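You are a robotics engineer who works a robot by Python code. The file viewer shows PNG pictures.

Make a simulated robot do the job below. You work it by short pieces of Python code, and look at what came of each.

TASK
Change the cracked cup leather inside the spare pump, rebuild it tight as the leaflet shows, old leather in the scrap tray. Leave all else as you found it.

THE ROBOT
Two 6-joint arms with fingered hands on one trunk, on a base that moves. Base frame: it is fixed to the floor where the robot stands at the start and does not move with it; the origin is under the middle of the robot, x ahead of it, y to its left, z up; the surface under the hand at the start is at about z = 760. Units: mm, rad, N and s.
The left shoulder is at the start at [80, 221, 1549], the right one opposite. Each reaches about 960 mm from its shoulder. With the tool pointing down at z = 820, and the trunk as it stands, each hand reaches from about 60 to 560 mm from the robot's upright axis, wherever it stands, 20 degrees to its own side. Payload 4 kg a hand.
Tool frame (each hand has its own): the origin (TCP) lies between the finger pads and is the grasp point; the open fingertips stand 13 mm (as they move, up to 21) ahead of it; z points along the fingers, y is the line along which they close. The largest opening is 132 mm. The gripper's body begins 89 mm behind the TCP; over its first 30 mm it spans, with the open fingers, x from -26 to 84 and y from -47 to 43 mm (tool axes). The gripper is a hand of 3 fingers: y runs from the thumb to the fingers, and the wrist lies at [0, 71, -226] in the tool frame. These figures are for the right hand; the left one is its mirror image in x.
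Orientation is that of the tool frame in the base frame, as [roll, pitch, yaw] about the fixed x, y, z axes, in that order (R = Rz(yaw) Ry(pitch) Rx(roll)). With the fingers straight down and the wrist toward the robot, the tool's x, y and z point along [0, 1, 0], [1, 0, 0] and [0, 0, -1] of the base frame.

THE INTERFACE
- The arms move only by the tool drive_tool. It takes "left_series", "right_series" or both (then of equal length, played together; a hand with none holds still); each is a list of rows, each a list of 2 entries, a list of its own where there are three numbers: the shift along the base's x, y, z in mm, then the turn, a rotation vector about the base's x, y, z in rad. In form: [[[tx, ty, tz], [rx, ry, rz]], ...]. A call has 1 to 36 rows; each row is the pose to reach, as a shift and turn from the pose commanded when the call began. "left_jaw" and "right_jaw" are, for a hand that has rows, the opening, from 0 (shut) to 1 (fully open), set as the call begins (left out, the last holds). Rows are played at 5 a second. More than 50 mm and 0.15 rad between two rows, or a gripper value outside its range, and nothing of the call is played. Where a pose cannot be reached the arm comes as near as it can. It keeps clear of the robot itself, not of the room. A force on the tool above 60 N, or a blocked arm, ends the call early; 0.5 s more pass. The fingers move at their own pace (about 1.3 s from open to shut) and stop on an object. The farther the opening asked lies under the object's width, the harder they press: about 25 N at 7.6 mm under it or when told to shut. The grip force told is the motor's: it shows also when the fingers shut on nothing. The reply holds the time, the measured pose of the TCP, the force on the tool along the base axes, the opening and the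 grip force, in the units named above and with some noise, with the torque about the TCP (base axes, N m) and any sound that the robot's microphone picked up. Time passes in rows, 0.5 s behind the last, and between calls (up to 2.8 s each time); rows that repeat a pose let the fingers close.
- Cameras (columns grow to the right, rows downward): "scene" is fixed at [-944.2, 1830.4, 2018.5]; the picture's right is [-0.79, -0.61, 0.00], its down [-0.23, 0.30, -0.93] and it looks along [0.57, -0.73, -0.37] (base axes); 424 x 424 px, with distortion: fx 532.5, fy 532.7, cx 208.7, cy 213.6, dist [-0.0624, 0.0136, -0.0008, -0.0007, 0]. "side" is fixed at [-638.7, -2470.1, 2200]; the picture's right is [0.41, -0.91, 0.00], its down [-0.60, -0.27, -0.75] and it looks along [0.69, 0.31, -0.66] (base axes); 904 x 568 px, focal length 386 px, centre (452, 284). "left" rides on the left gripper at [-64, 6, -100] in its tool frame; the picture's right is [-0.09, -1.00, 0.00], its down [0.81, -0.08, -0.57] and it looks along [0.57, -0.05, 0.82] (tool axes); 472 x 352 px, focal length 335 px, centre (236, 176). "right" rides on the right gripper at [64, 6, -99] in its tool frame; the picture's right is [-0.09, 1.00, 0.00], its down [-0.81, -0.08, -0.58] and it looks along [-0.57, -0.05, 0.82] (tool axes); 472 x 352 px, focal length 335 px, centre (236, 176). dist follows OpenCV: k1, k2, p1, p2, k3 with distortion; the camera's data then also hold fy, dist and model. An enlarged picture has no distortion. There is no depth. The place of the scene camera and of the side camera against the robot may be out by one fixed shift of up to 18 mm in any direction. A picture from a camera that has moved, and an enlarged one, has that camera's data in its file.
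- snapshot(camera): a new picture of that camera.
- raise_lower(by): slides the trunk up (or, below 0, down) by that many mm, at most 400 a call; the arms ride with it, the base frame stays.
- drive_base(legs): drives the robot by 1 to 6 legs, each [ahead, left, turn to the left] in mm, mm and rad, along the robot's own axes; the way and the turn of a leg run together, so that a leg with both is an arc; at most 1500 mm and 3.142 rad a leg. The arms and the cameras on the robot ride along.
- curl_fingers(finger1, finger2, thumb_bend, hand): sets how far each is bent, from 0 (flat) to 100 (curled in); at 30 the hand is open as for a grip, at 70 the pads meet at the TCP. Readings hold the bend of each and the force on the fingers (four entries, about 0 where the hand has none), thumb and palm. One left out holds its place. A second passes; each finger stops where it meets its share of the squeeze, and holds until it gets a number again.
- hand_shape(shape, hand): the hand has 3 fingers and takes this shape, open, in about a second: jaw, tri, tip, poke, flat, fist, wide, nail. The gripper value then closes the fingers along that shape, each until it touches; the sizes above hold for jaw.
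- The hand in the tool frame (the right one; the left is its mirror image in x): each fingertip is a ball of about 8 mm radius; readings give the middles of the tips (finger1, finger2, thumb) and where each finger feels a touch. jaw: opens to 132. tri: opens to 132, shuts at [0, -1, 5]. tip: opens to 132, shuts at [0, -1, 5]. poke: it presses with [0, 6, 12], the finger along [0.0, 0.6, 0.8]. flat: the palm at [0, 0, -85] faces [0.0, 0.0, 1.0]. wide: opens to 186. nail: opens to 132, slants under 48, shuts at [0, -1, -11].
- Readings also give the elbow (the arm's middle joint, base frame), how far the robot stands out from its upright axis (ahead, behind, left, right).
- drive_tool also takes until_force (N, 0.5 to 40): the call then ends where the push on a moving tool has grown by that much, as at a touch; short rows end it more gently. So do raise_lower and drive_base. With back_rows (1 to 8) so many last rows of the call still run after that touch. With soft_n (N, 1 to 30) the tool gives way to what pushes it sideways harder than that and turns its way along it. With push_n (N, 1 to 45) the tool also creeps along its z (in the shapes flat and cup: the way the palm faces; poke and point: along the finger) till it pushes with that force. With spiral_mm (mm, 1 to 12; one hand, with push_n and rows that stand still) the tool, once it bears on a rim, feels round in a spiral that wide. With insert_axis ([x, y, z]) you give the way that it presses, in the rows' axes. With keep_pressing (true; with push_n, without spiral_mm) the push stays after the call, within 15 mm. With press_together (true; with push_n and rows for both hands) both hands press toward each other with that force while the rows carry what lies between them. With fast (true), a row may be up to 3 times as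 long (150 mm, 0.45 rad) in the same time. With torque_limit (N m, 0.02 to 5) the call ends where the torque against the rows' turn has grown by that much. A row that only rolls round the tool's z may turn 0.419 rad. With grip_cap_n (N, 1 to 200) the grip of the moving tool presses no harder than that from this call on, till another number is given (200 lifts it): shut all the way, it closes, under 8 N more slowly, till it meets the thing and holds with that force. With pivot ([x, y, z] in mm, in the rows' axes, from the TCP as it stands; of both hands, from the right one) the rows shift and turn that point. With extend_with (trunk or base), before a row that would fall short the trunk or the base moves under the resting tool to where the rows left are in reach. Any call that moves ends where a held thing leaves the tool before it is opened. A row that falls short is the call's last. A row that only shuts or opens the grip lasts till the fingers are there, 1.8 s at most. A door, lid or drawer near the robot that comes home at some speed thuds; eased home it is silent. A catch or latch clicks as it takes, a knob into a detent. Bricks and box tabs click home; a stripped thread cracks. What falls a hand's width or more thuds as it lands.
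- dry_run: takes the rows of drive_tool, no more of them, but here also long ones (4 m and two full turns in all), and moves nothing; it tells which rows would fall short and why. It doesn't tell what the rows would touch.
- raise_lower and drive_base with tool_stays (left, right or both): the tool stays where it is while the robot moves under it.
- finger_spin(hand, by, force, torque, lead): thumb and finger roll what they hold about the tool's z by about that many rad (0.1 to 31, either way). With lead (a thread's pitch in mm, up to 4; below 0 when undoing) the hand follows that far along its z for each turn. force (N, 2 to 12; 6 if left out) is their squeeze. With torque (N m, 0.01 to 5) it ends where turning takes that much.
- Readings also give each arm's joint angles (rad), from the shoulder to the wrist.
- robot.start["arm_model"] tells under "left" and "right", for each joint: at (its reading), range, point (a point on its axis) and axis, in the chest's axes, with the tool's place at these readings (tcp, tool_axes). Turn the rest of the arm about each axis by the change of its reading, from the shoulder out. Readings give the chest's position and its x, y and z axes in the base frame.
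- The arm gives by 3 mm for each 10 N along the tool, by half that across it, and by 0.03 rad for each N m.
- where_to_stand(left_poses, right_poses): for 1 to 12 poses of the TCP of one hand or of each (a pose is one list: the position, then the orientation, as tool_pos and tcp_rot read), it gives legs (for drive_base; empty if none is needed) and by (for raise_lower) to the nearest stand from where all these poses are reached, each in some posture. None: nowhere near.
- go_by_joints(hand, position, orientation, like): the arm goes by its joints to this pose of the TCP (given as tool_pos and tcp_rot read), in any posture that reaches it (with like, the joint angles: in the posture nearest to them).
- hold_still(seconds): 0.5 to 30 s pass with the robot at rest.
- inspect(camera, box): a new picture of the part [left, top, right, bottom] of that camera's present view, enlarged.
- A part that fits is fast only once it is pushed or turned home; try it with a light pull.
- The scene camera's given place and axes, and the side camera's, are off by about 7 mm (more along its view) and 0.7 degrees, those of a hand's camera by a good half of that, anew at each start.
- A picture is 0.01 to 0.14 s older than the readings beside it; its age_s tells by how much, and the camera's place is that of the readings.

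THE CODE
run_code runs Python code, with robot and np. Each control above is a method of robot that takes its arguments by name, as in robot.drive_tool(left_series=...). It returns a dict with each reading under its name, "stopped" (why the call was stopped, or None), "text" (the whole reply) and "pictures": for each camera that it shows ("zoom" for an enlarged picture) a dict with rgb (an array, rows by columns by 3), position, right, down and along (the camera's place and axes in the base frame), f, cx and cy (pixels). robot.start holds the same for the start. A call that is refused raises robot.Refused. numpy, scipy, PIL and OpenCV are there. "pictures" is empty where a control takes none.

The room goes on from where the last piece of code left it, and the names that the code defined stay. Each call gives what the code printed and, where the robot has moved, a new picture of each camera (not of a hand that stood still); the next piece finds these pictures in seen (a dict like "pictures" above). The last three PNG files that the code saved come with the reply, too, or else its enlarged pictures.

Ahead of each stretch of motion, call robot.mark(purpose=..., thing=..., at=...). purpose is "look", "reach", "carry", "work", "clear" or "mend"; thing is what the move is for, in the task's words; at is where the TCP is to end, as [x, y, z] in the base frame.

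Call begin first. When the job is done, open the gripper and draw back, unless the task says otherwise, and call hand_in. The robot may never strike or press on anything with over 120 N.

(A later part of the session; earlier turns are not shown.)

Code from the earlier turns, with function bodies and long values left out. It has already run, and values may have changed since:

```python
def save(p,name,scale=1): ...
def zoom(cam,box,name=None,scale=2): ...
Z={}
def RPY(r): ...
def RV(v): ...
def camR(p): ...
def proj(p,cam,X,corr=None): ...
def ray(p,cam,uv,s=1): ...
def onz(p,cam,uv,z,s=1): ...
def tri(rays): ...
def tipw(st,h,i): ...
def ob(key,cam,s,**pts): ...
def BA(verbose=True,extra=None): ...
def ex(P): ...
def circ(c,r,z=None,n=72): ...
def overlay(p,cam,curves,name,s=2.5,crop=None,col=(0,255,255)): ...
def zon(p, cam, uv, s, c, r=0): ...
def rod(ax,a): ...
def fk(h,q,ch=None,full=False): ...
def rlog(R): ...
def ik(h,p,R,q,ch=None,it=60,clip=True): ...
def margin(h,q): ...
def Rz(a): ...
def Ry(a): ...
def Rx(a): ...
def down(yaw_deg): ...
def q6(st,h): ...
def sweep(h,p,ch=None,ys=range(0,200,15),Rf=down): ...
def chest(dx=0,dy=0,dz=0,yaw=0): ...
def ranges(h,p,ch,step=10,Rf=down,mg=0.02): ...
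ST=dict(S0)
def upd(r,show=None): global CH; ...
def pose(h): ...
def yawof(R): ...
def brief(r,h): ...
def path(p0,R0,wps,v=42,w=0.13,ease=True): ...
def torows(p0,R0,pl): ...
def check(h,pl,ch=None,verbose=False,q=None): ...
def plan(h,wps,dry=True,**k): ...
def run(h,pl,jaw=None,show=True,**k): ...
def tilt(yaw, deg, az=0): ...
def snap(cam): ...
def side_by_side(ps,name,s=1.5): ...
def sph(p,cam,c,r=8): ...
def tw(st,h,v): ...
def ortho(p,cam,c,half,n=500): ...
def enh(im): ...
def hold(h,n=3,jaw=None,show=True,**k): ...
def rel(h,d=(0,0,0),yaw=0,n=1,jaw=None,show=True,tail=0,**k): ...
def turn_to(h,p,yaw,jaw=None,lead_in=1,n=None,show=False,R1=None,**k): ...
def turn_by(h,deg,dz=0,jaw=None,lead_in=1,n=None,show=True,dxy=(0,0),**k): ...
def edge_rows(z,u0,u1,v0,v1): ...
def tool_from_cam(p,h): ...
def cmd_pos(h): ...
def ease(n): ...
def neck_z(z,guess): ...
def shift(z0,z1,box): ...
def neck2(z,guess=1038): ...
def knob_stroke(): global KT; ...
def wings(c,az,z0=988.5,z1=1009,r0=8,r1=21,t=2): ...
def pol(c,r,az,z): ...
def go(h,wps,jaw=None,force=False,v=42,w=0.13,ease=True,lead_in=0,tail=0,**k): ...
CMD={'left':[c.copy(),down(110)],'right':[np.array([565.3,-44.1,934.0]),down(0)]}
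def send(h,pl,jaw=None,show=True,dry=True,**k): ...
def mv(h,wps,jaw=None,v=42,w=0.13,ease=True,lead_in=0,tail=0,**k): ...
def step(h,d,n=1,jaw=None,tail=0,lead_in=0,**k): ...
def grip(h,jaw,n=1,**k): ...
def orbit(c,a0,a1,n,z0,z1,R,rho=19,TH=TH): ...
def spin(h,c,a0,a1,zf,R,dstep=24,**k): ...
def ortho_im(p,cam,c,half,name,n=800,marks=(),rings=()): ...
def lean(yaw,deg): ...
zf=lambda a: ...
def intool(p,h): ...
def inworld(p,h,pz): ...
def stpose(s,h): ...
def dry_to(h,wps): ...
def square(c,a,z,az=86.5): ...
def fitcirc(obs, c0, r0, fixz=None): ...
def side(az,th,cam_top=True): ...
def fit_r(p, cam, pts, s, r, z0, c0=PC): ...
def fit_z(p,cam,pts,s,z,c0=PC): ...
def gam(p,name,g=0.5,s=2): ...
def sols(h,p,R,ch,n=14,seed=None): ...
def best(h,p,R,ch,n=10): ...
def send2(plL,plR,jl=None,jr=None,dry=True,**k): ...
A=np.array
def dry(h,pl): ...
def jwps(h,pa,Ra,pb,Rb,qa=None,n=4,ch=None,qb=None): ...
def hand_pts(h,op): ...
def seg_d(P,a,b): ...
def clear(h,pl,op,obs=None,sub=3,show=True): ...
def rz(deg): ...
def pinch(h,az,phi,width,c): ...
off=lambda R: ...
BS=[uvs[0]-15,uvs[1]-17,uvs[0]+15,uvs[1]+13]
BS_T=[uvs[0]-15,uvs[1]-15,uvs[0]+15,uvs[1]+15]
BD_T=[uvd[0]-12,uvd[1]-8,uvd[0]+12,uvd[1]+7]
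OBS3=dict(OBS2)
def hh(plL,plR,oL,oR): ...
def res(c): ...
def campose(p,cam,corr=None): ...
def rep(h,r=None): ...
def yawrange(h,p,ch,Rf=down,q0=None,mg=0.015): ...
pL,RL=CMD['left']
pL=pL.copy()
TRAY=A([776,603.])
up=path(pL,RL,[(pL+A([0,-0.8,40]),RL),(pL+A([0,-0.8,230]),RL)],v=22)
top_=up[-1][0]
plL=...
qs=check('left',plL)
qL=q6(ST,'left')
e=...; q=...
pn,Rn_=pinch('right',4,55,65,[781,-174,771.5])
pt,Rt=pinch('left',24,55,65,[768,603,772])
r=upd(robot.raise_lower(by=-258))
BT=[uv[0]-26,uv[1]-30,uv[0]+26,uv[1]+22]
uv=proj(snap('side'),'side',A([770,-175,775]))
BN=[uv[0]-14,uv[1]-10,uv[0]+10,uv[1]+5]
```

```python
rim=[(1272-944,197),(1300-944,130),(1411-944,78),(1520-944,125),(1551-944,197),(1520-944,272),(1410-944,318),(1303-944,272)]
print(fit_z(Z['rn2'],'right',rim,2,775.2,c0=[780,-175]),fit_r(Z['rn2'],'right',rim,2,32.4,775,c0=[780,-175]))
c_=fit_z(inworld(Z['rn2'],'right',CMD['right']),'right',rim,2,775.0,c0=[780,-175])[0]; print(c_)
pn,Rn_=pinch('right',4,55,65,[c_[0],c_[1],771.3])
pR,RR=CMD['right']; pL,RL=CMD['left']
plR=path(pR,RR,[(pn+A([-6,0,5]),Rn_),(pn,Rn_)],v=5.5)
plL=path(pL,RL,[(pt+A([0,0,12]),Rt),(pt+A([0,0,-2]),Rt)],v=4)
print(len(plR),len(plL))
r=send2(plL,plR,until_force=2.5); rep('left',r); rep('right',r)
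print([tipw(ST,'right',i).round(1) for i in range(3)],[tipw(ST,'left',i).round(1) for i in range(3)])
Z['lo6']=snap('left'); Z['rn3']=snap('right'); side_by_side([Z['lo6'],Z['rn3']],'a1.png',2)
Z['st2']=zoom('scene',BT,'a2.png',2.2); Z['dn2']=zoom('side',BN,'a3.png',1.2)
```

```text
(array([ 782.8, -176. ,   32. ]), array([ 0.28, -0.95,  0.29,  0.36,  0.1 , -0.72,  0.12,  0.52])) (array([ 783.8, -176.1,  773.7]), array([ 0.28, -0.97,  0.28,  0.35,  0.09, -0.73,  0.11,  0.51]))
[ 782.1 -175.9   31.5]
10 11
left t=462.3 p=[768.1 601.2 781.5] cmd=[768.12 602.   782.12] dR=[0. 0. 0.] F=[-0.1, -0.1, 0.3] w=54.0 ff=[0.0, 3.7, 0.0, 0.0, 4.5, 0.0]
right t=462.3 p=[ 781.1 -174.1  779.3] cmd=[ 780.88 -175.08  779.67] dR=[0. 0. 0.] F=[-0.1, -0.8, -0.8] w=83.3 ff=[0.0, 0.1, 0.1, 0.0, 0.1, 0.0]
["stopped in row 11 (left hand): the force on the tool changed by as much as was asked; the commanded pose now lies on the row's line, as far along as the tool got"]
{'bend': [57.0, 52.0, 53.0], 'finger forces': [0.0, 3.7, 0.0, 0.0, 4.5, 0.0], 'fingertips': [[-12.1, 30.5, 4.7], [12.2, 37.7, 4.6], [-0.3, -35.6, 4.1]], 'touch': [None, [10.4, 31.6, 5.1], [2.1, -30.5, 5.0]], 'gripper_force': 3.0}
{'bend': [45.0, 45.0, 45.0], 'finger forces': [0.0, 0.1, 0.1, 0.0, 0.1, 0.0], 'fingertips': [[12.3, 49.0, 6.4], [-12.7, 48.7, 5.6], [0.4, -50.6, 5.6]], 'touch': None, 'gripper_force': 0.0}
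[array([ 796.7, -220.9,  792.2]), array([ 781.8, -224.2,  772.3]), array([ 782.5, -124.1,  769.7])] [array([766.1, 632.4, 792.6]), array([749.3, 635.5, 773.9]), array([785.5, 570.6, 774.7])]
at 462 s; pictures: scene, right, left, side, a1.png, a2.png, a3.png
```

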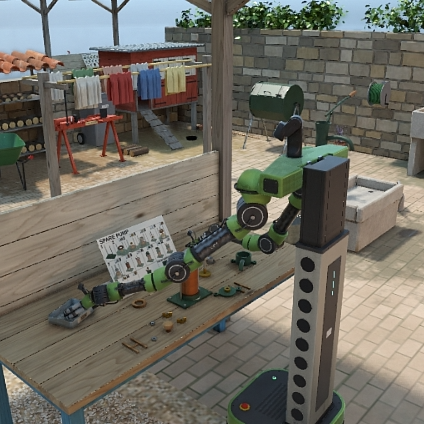

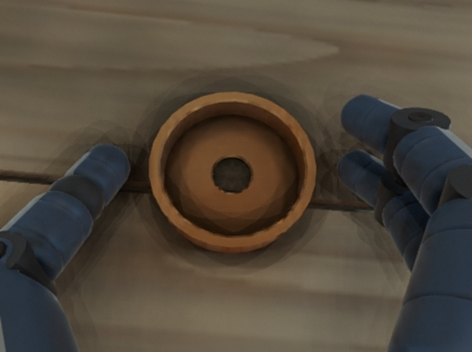

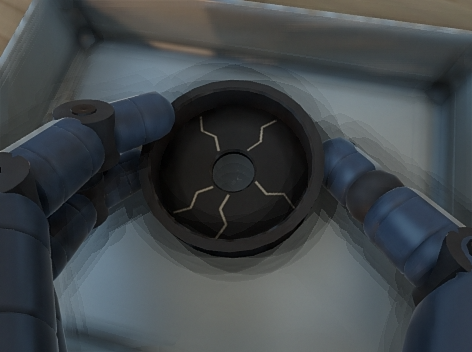

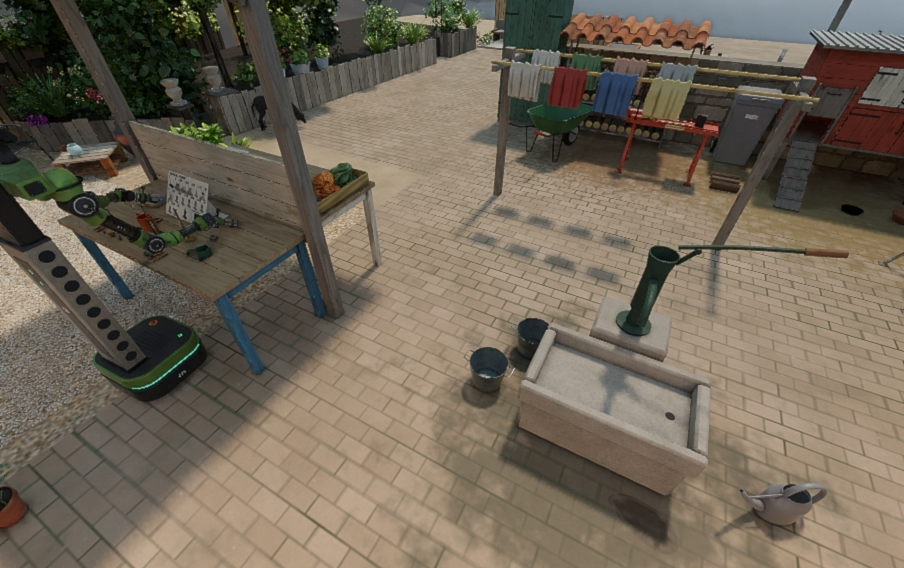

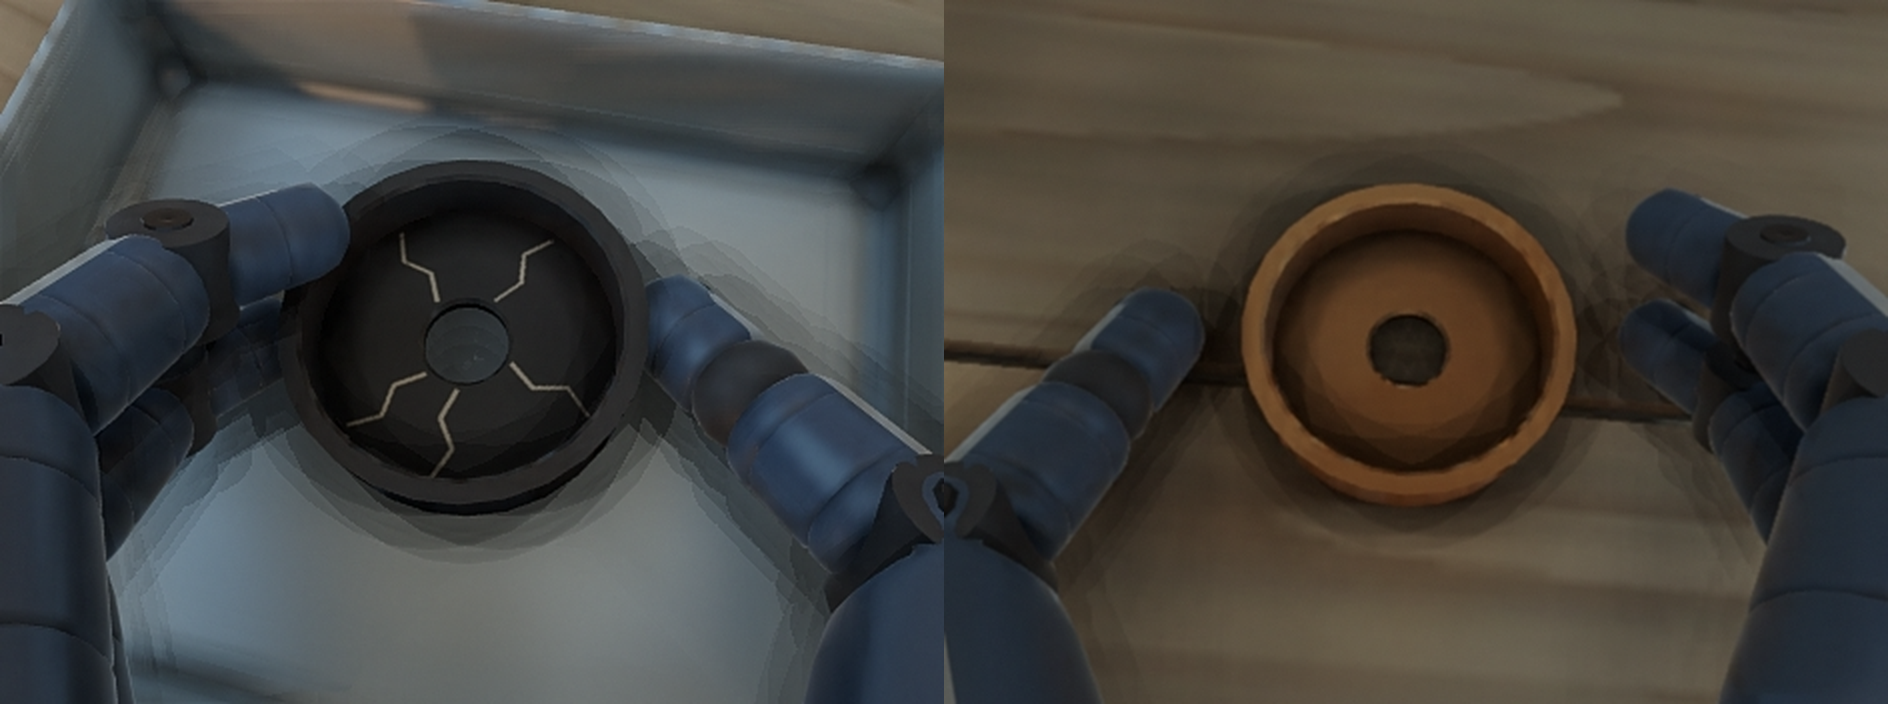

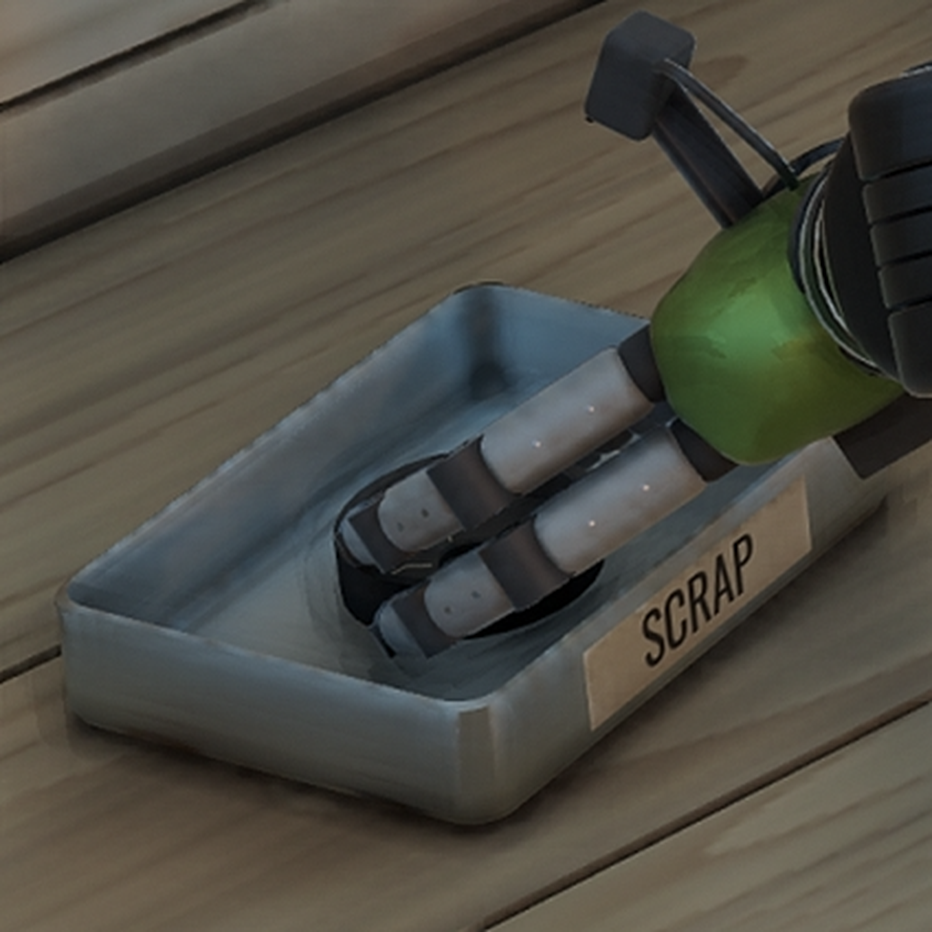

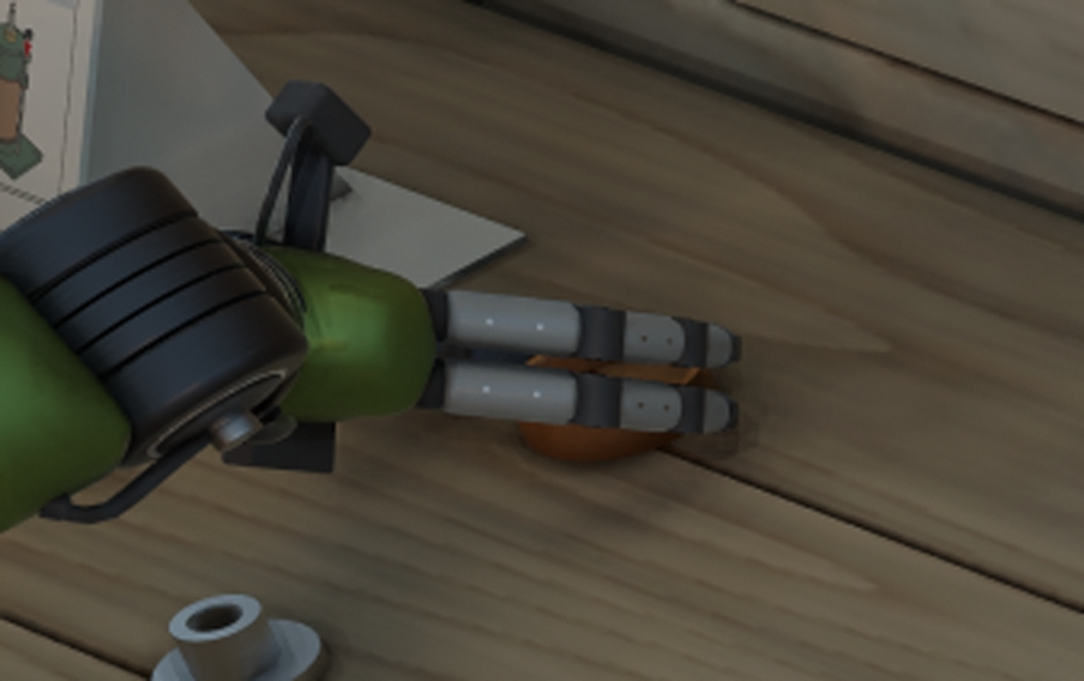

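```python
CMD['right'][1]=Rn_; CMD['left'][1]=Rt
rim=[(1243-944,335),(1285-944,232),(1412-944,184),(1535-944,235),(1577-944,340),(1530-944,450),(1410-944,492),(1285-944,445)]
print(fit_r(inworld(Z['rn3'],'right',CMD['right']),'right',rim,2,32.3,775,c0=[780,-175]))
pR=CMD['right'][0].copy(); pL=CMD['left'][0].copy()
robot.mark(purpose='reach',thing='new cup leather',at=pR.tolist())
plR=[(pR,Rn_),(pR+A([0.4,0,-0.6]),Rn_)]+[(pR+A([0.6,0,-1.1]),Rn_)]*4
plL=[(pL+A([0,0,-0.5]),Rt)]*3+[(pL+A([0,0,3]),Rt),(pL+A([-2,-1,12]),Rt),(pL+A([-5,-2,25]),Rt)]
r=send2(plL,plR,jl=74,jr=53,grip_cap_n=14); rep('right',r)
print([tipw(ST,'right',i).round(1) for i in range(3)])
Z['lo7']=snap('left'); Z['rn4']=snap('right'); side_by_side([Z['lo7'],Z['rn4']],'a1.png',2)
Z['dn3']=zoom('side',BN,'a3.png',1.2)
uv=proj(snap('scene'),'scene',A([780,-175,775])); BNS=[uv[0]-12,uv[1]-14,uv[0]+12,uv[1]+10]; Z['sn3']=zoom('scene',BNS,'a2.png',2.2)
```

```text
(array([ 783. , -175.9,  774.2]), array([-0.15, -0.01, -0.32,  0.4 , -0.08,  0.01, -0.47,  0.58]))
left t=464.9 p=[763.2 600.2 806.2] cmd=[763.12 600.   807.12] dR=[-0.14  0.08  0.  ] F=[0.5, 0.7, -0.6] w=75.1 ff=[0.1, 0.1, 0.0, 0.0, 0.0, 0.1]
right t=464.9 p=[ 782.7 -174.3  779.5] cmd=[ 781.48 -175.08  778.57] dR=[ 0.05  0.01 -0.1 ] F=[-0.1, 0.3, 1.4] w=54.2 ff=[0.0, 4.5, 0.1, 0.0, 4.1, 0.0]
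{'bend': [57.0, 51.0, 54.0], 'finger forces': [0.0, 4.5, 0.1, 0.0, 4.1, 0.0], 'fingertips': [[12.2, 30.7, 4.2], [-12.3, 38.5, 4.7], [0.0, -35.5, 4.2]], 'touch': [None, [-11.1, 33.2, 5.2], [-0.1, -28.8, 5.5]], 'gripper_force': 4.3}
[array([ 795.1, -202.9,  791.1]), array([ 782.2, -214.3,  772. ]), array([ 783.8, -139.3,  772.3])]
at 465 s; pictures: scene, right, left, side, a1.png, a3.png, a2.png
```

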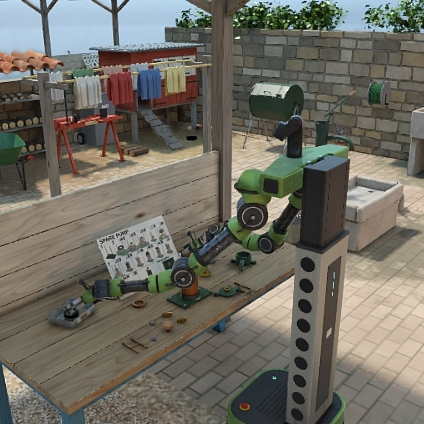

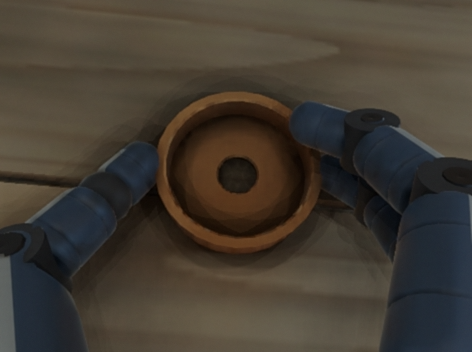

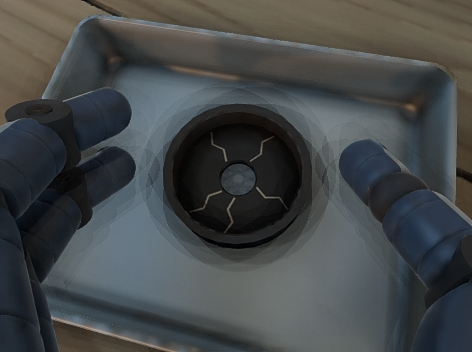

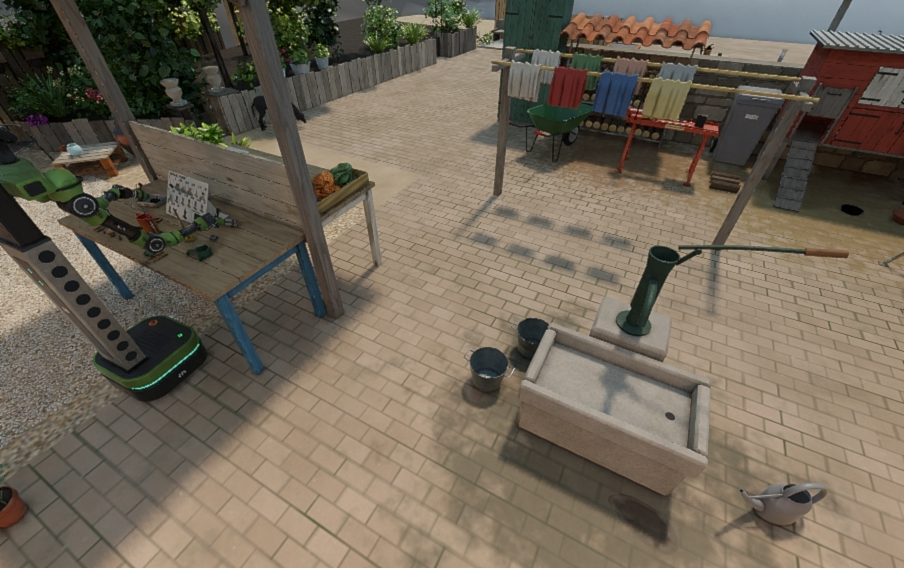

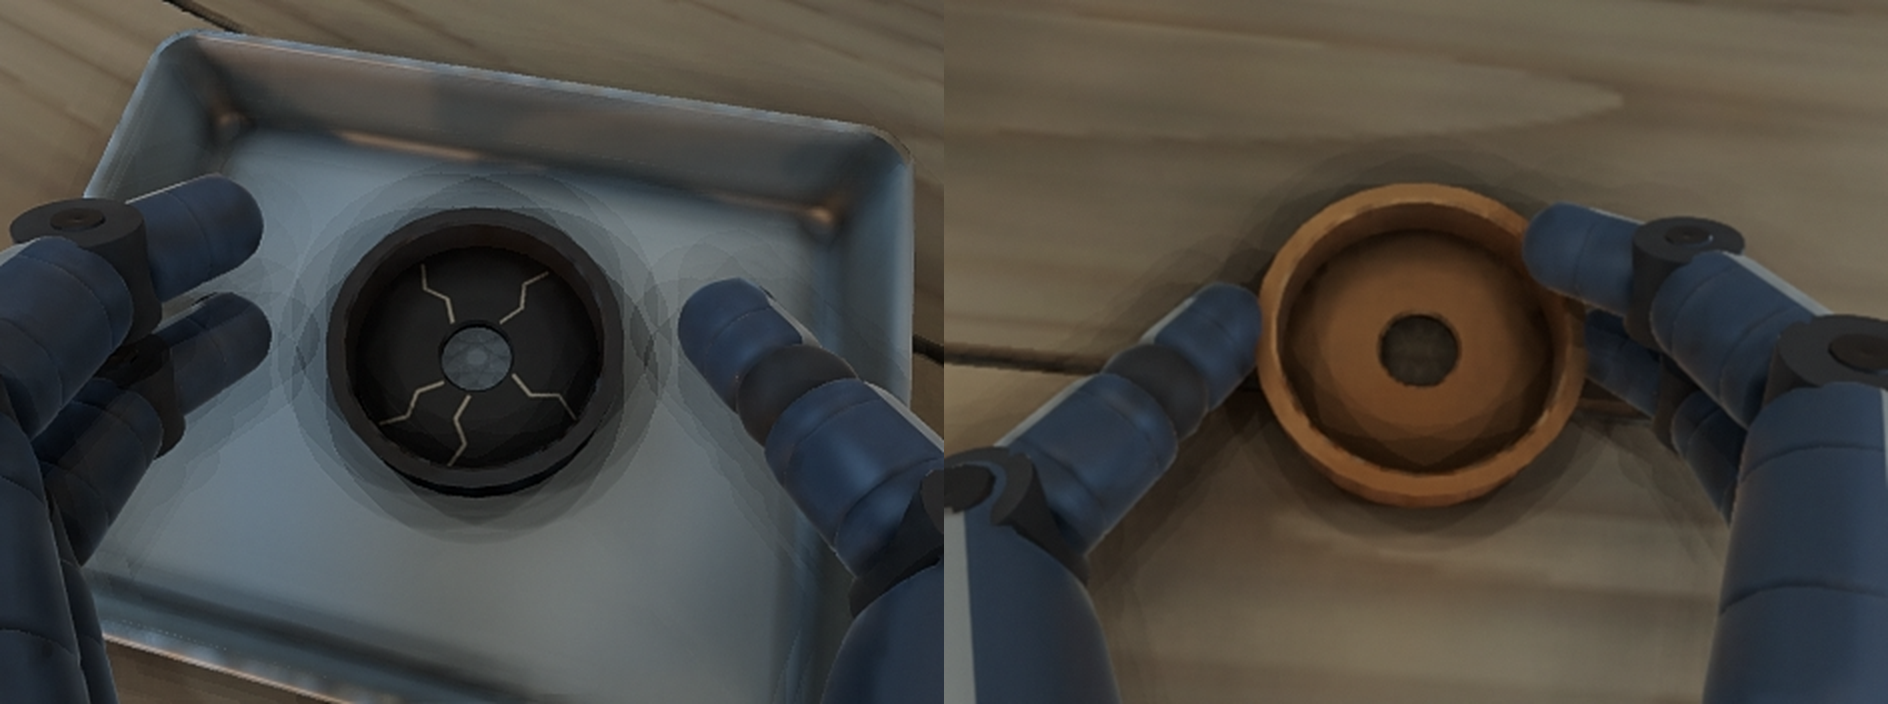

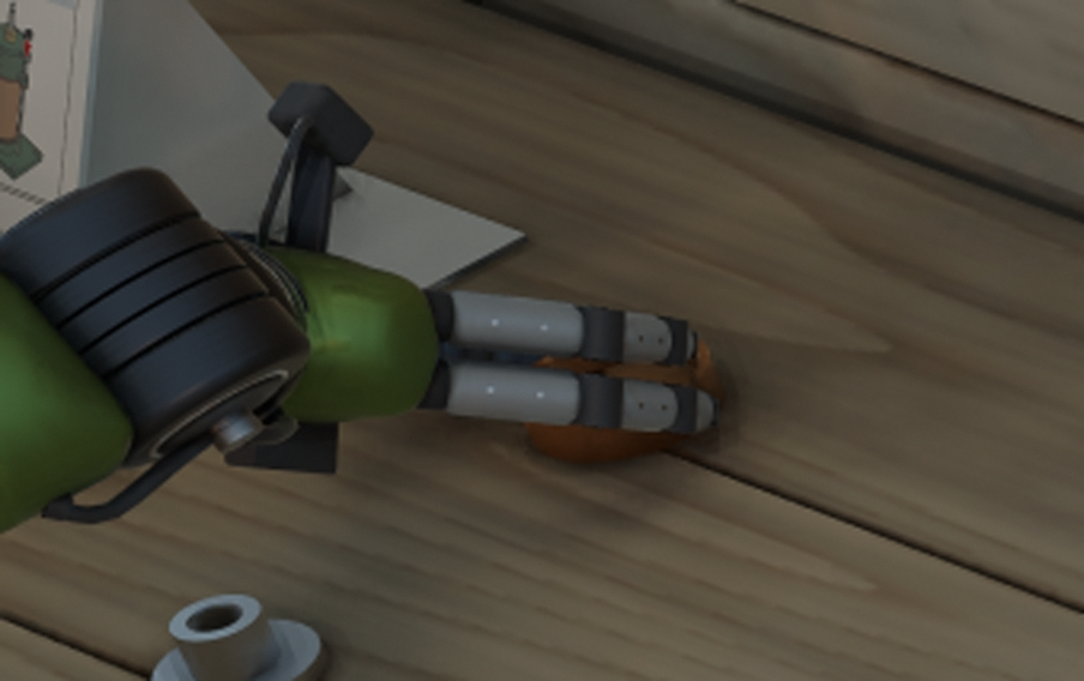

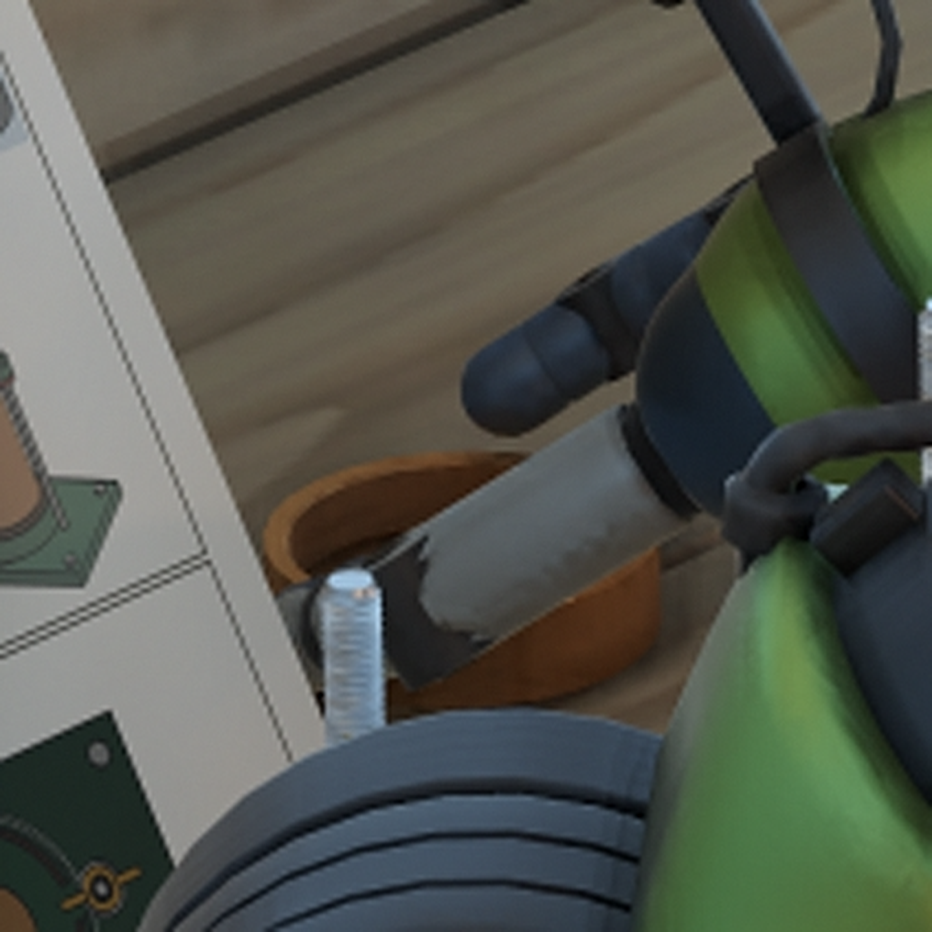

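```python
NEW_PICK=[CMD['right'][0].copy(),CMD['right'][1].copy()]
robot.mark(purpose='carry',thing='new cup leather',at=[537,-56,1015])
r=step('right',[0,0,10],n=3); rep('right',r)
Z['rn5']=snap('right')
d=np.abs(Z['rn5']['rgb'][100:245,170:305].astype(float)-Z['rn4']['rgb'][100:245,170:305]).mean(); print('diff',d)
if min(r['right_finger forces'][1],r['right_finger forces'][4])>3 and d<8:
    r=upd(robot.raise_lower(by=258)); print(r['stopped'],r['chest position'],r['left_tool_pos'],r['right_tool_pos'],r['trunk travel left (down, up)']); rep('right',r)
    for h in('left','right'): CMD[h]=[cmd_pos(h),CMD[h][1]]; print(CMD[h][0],np.degrees(rlog(pose(h)[1]@CMD[h][1].T)))
Z['rn6']=snap('right'); side_by_side([Z['rn5'],Z['rn6']],'a1.png',2)
Z['sr2t']=zoom('scene',BS_T,'a2.png',2.2); Z['dr2t']=zoom('side',BD_T,'a3.png',1.2)
```

```text
t=466.1 p=[ 781.3 -174.8  788. ] cmd=[ 781.48 -175.08  788.57] yaw=-86.0 dR=[0.26 0.   0.01] F=[-0.3, 0.1, -0.4] Fm=None T=[0.02, -0.02, 0.0] w=54.6 ff=[0.0, 4.5, 0.0, 0.0, 4.3, 0.1]  
{'bend': [56.0, 51.0, 53.0], 'finger forces': [0.0, 4.5, 0.0, 0.0, 4.3, 0.1], 'fingertips': [[11.6, 31.4, 5.4], [-12.3, 37.5, 4.5], [-0.2, -37.1, 3.9]], 'touch': [None, [-11.0, 32.7, 5.1], [0.1, -29.7, 4.8]], 'gripper_force': 5.5}
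diff 6.584452958705833
None [5.6, 1.4, 1548.5] [762.6, 600.5, 1064.4] [782.6, -174.9, 1046.2] [-803.0, 37.0]
{'bend': [56.0, 51.0, 54.0], 'finger forces': [0.0, 4.0, 0.1, 0.0, 4.0, 0.1], 'fingertips': [[11.6, 31.4, 5.4], [-12.5, 38.8, 5.7], [-0.2, -37.1, 3.9]], 'touch': [None, [-11.6, 33.0, 5.2], [0.3, -30.7, 5.4]], 'gripper_force': 4.0}
[ 762.58  600.25 1065.  ] [-0.14  0.08  0.  ]
[ 781.88 -175.21 1046.42] [0.26 0.   0.01]
at 470 s; pictures: scene, right, left, side, a1.png, a2.png, a3.png
```

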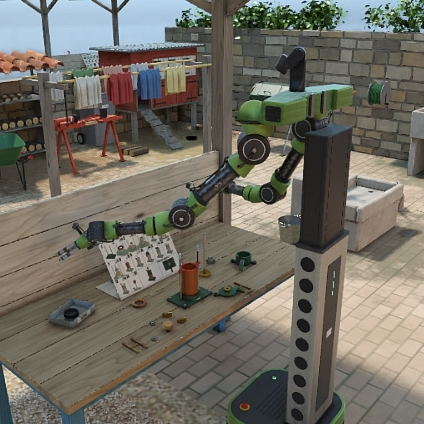

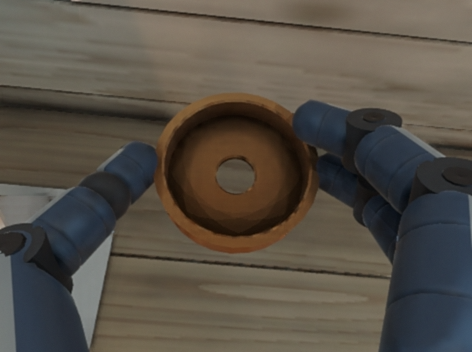

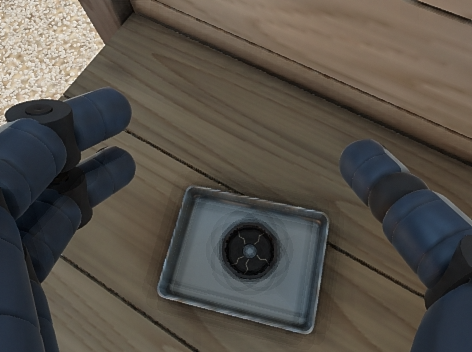

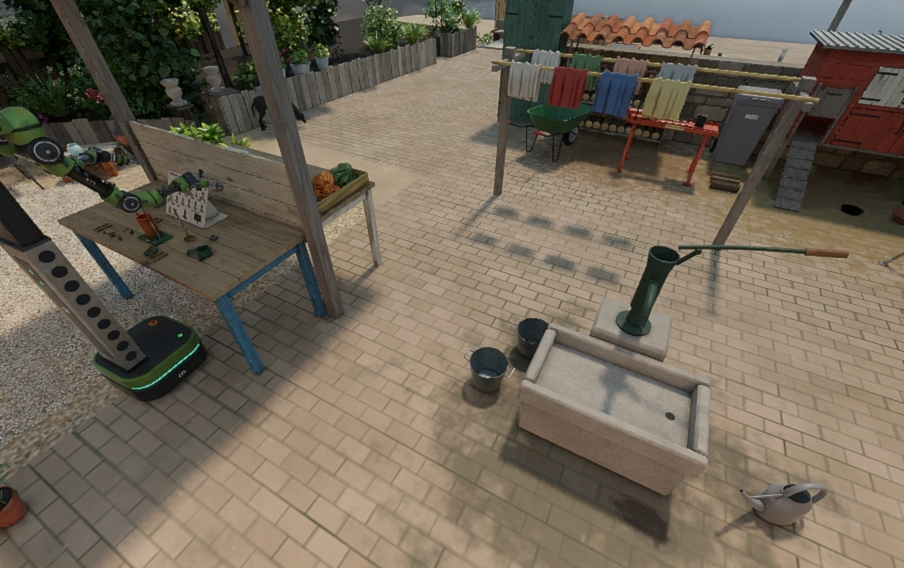

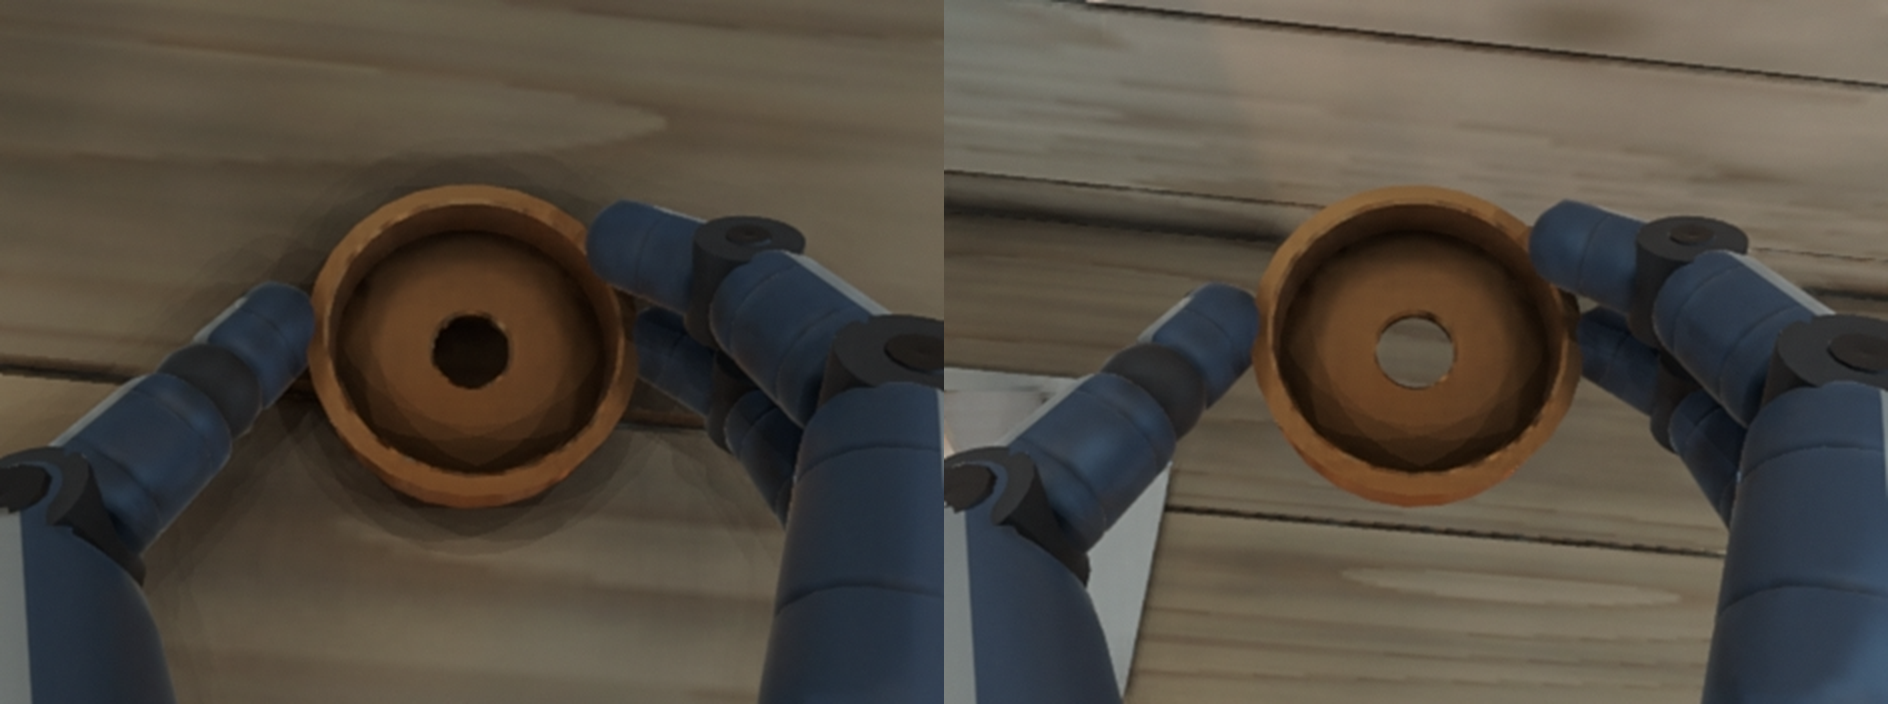

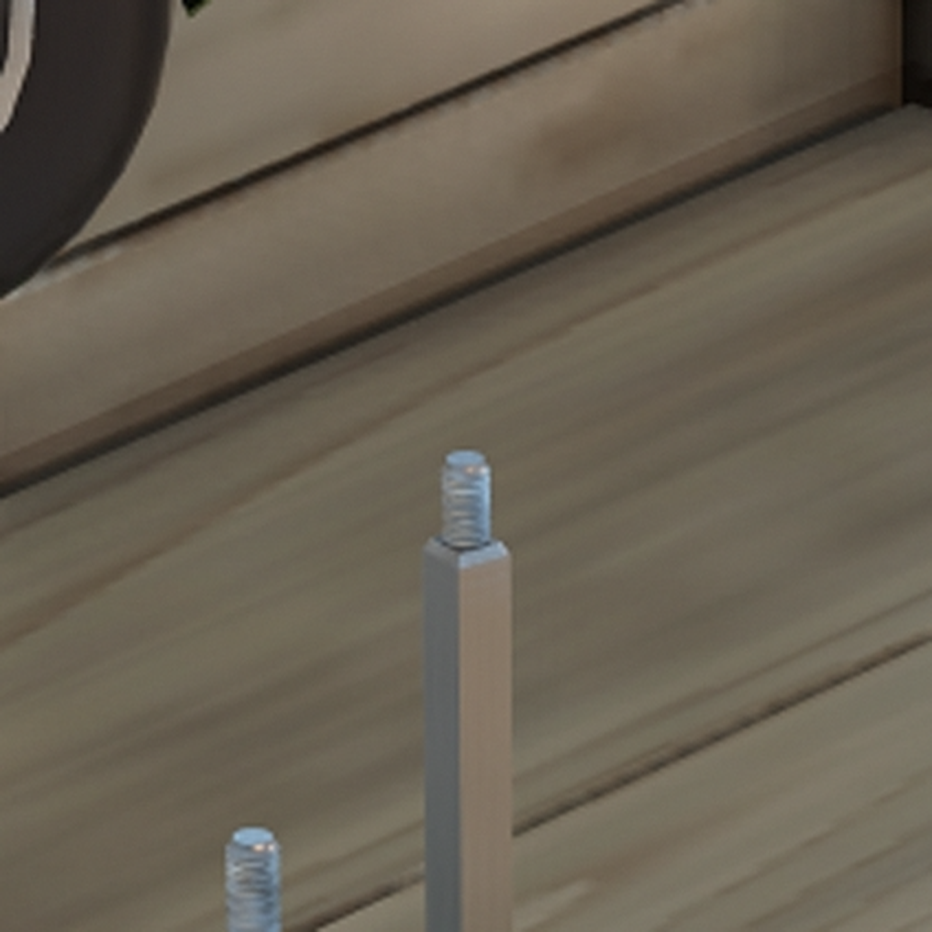

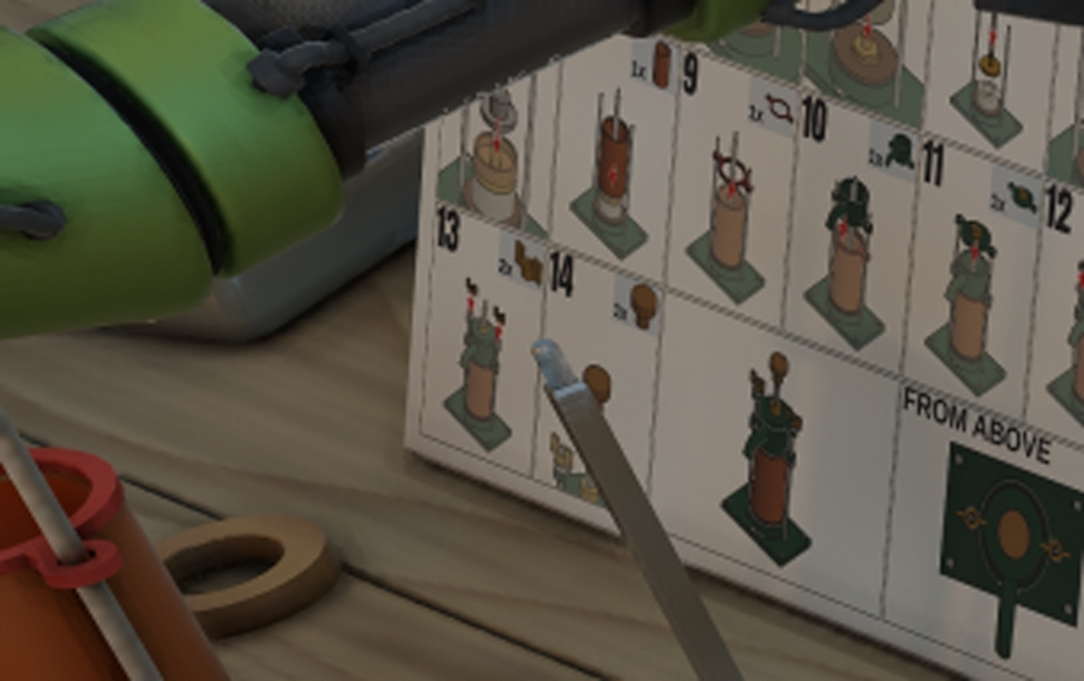

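```python
top=tri([ray(Z['sr2t'],'scene',(465,458),2.2),ray(Z['dr2t'],'side',(543,346),1.2)]); print(top); M=top[0][:2]+A([0.7,-0.3])
rim=[(1254-944,335),(1296-944,234),(1420-944,186),(1525-944,228),(1580-944,345),(1535-944,450),(1415-944,492),(1294-944,443)]
c_,e_=fit_r(inworld(Z['rn6'],'right',CMD['right']),'right',rim,2,32.3,1040,c0=[780,-175]); print(c_,e_)
LEA_T=CMD['right'][1].T@(c_-CMD['right'][0]); print('rim centre in tool',LEA_T)
Rl=rz(14)@Rn_; pa=A([*M,991+6+16])-Rl@LEA_T
pR,RR=CMD['right']; pL,RL=CMD['left']
plR=path(pR,RR,[(A([620,-95,1045]),rz(10)@Rn_),(pa+A([3,-2,14]),Rl),(pa,Rl)],v=30)
RwL=side(-4,70); pwL=A([570,130,1060.])
plL=path(pL,RL,[(A([650,380,1070]),side(14,62)),(pwL,RwL)],v=42)
print(len(plR),len(plL),hh(plL,plR,36,54))
r=send2(plL,plR+[plR[-1]]*2,jl=36); rep('right',r)
Z['rn7']=snap('right'); Z['rn7z']=zoom('right',[146,85,326,265],'a1.png',2.4)
Z['sr3t']=zoom('scene',BS_T,'a2.png',2.2); Z['dr3t']=zoom('side',BD_T,'a3.png',1.2)
```

```text
(array([535.82, -55.3 , 991.02]), [0.006017503305962807, 0.006017503306168672])
[ 784.6 -177.4 1038.5] [-0.33 -0.12  0.28 -0.05 -0.16  0.13 -0.22  0.46]
rim centre in tool [-5.22  1.28  6.79]
12 15 88.1
left t=474.1 p=[ 569.   129.2 1057.6] cmd=[ 570.  130. 1060.] dR=[-0.14  0.17  0.12] F=[0.1, 0.5, -0.3] w=35.7 ff=[0.0, 0.0, 0.0, 0.1, 0.0, 0.1]
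right t=474.1 p=[ 534.2  -54.1 1019.6] cmd=[ 533.35  -54.14 1020.92] dR=[ 0.11  0.12 -0.04] F=[0.2, -0.4, -0.5] w=54.0 ff=[0.1, 3.9, 0.1, 0.1, 3.9, 0.0]
{'bend': [56.0, 52.0, 54.0], 'finger forces': [0.1, 3.9, 0.1, 0.1, 3.9, 0.0], 'fingertips': [[11.6, 31.4, 5.4], [-13.0, 37.7, 4.6], [-0.2, -37.1, 3.9]], 'touch': [None, [-11.9, 33.4, 5.0], [-0.9, -29.7, 5.0]], 'gripper_force': 4.2}
at 474 s; pictures: scene, right, left, side, a1.png, a2.png, a3.png
```

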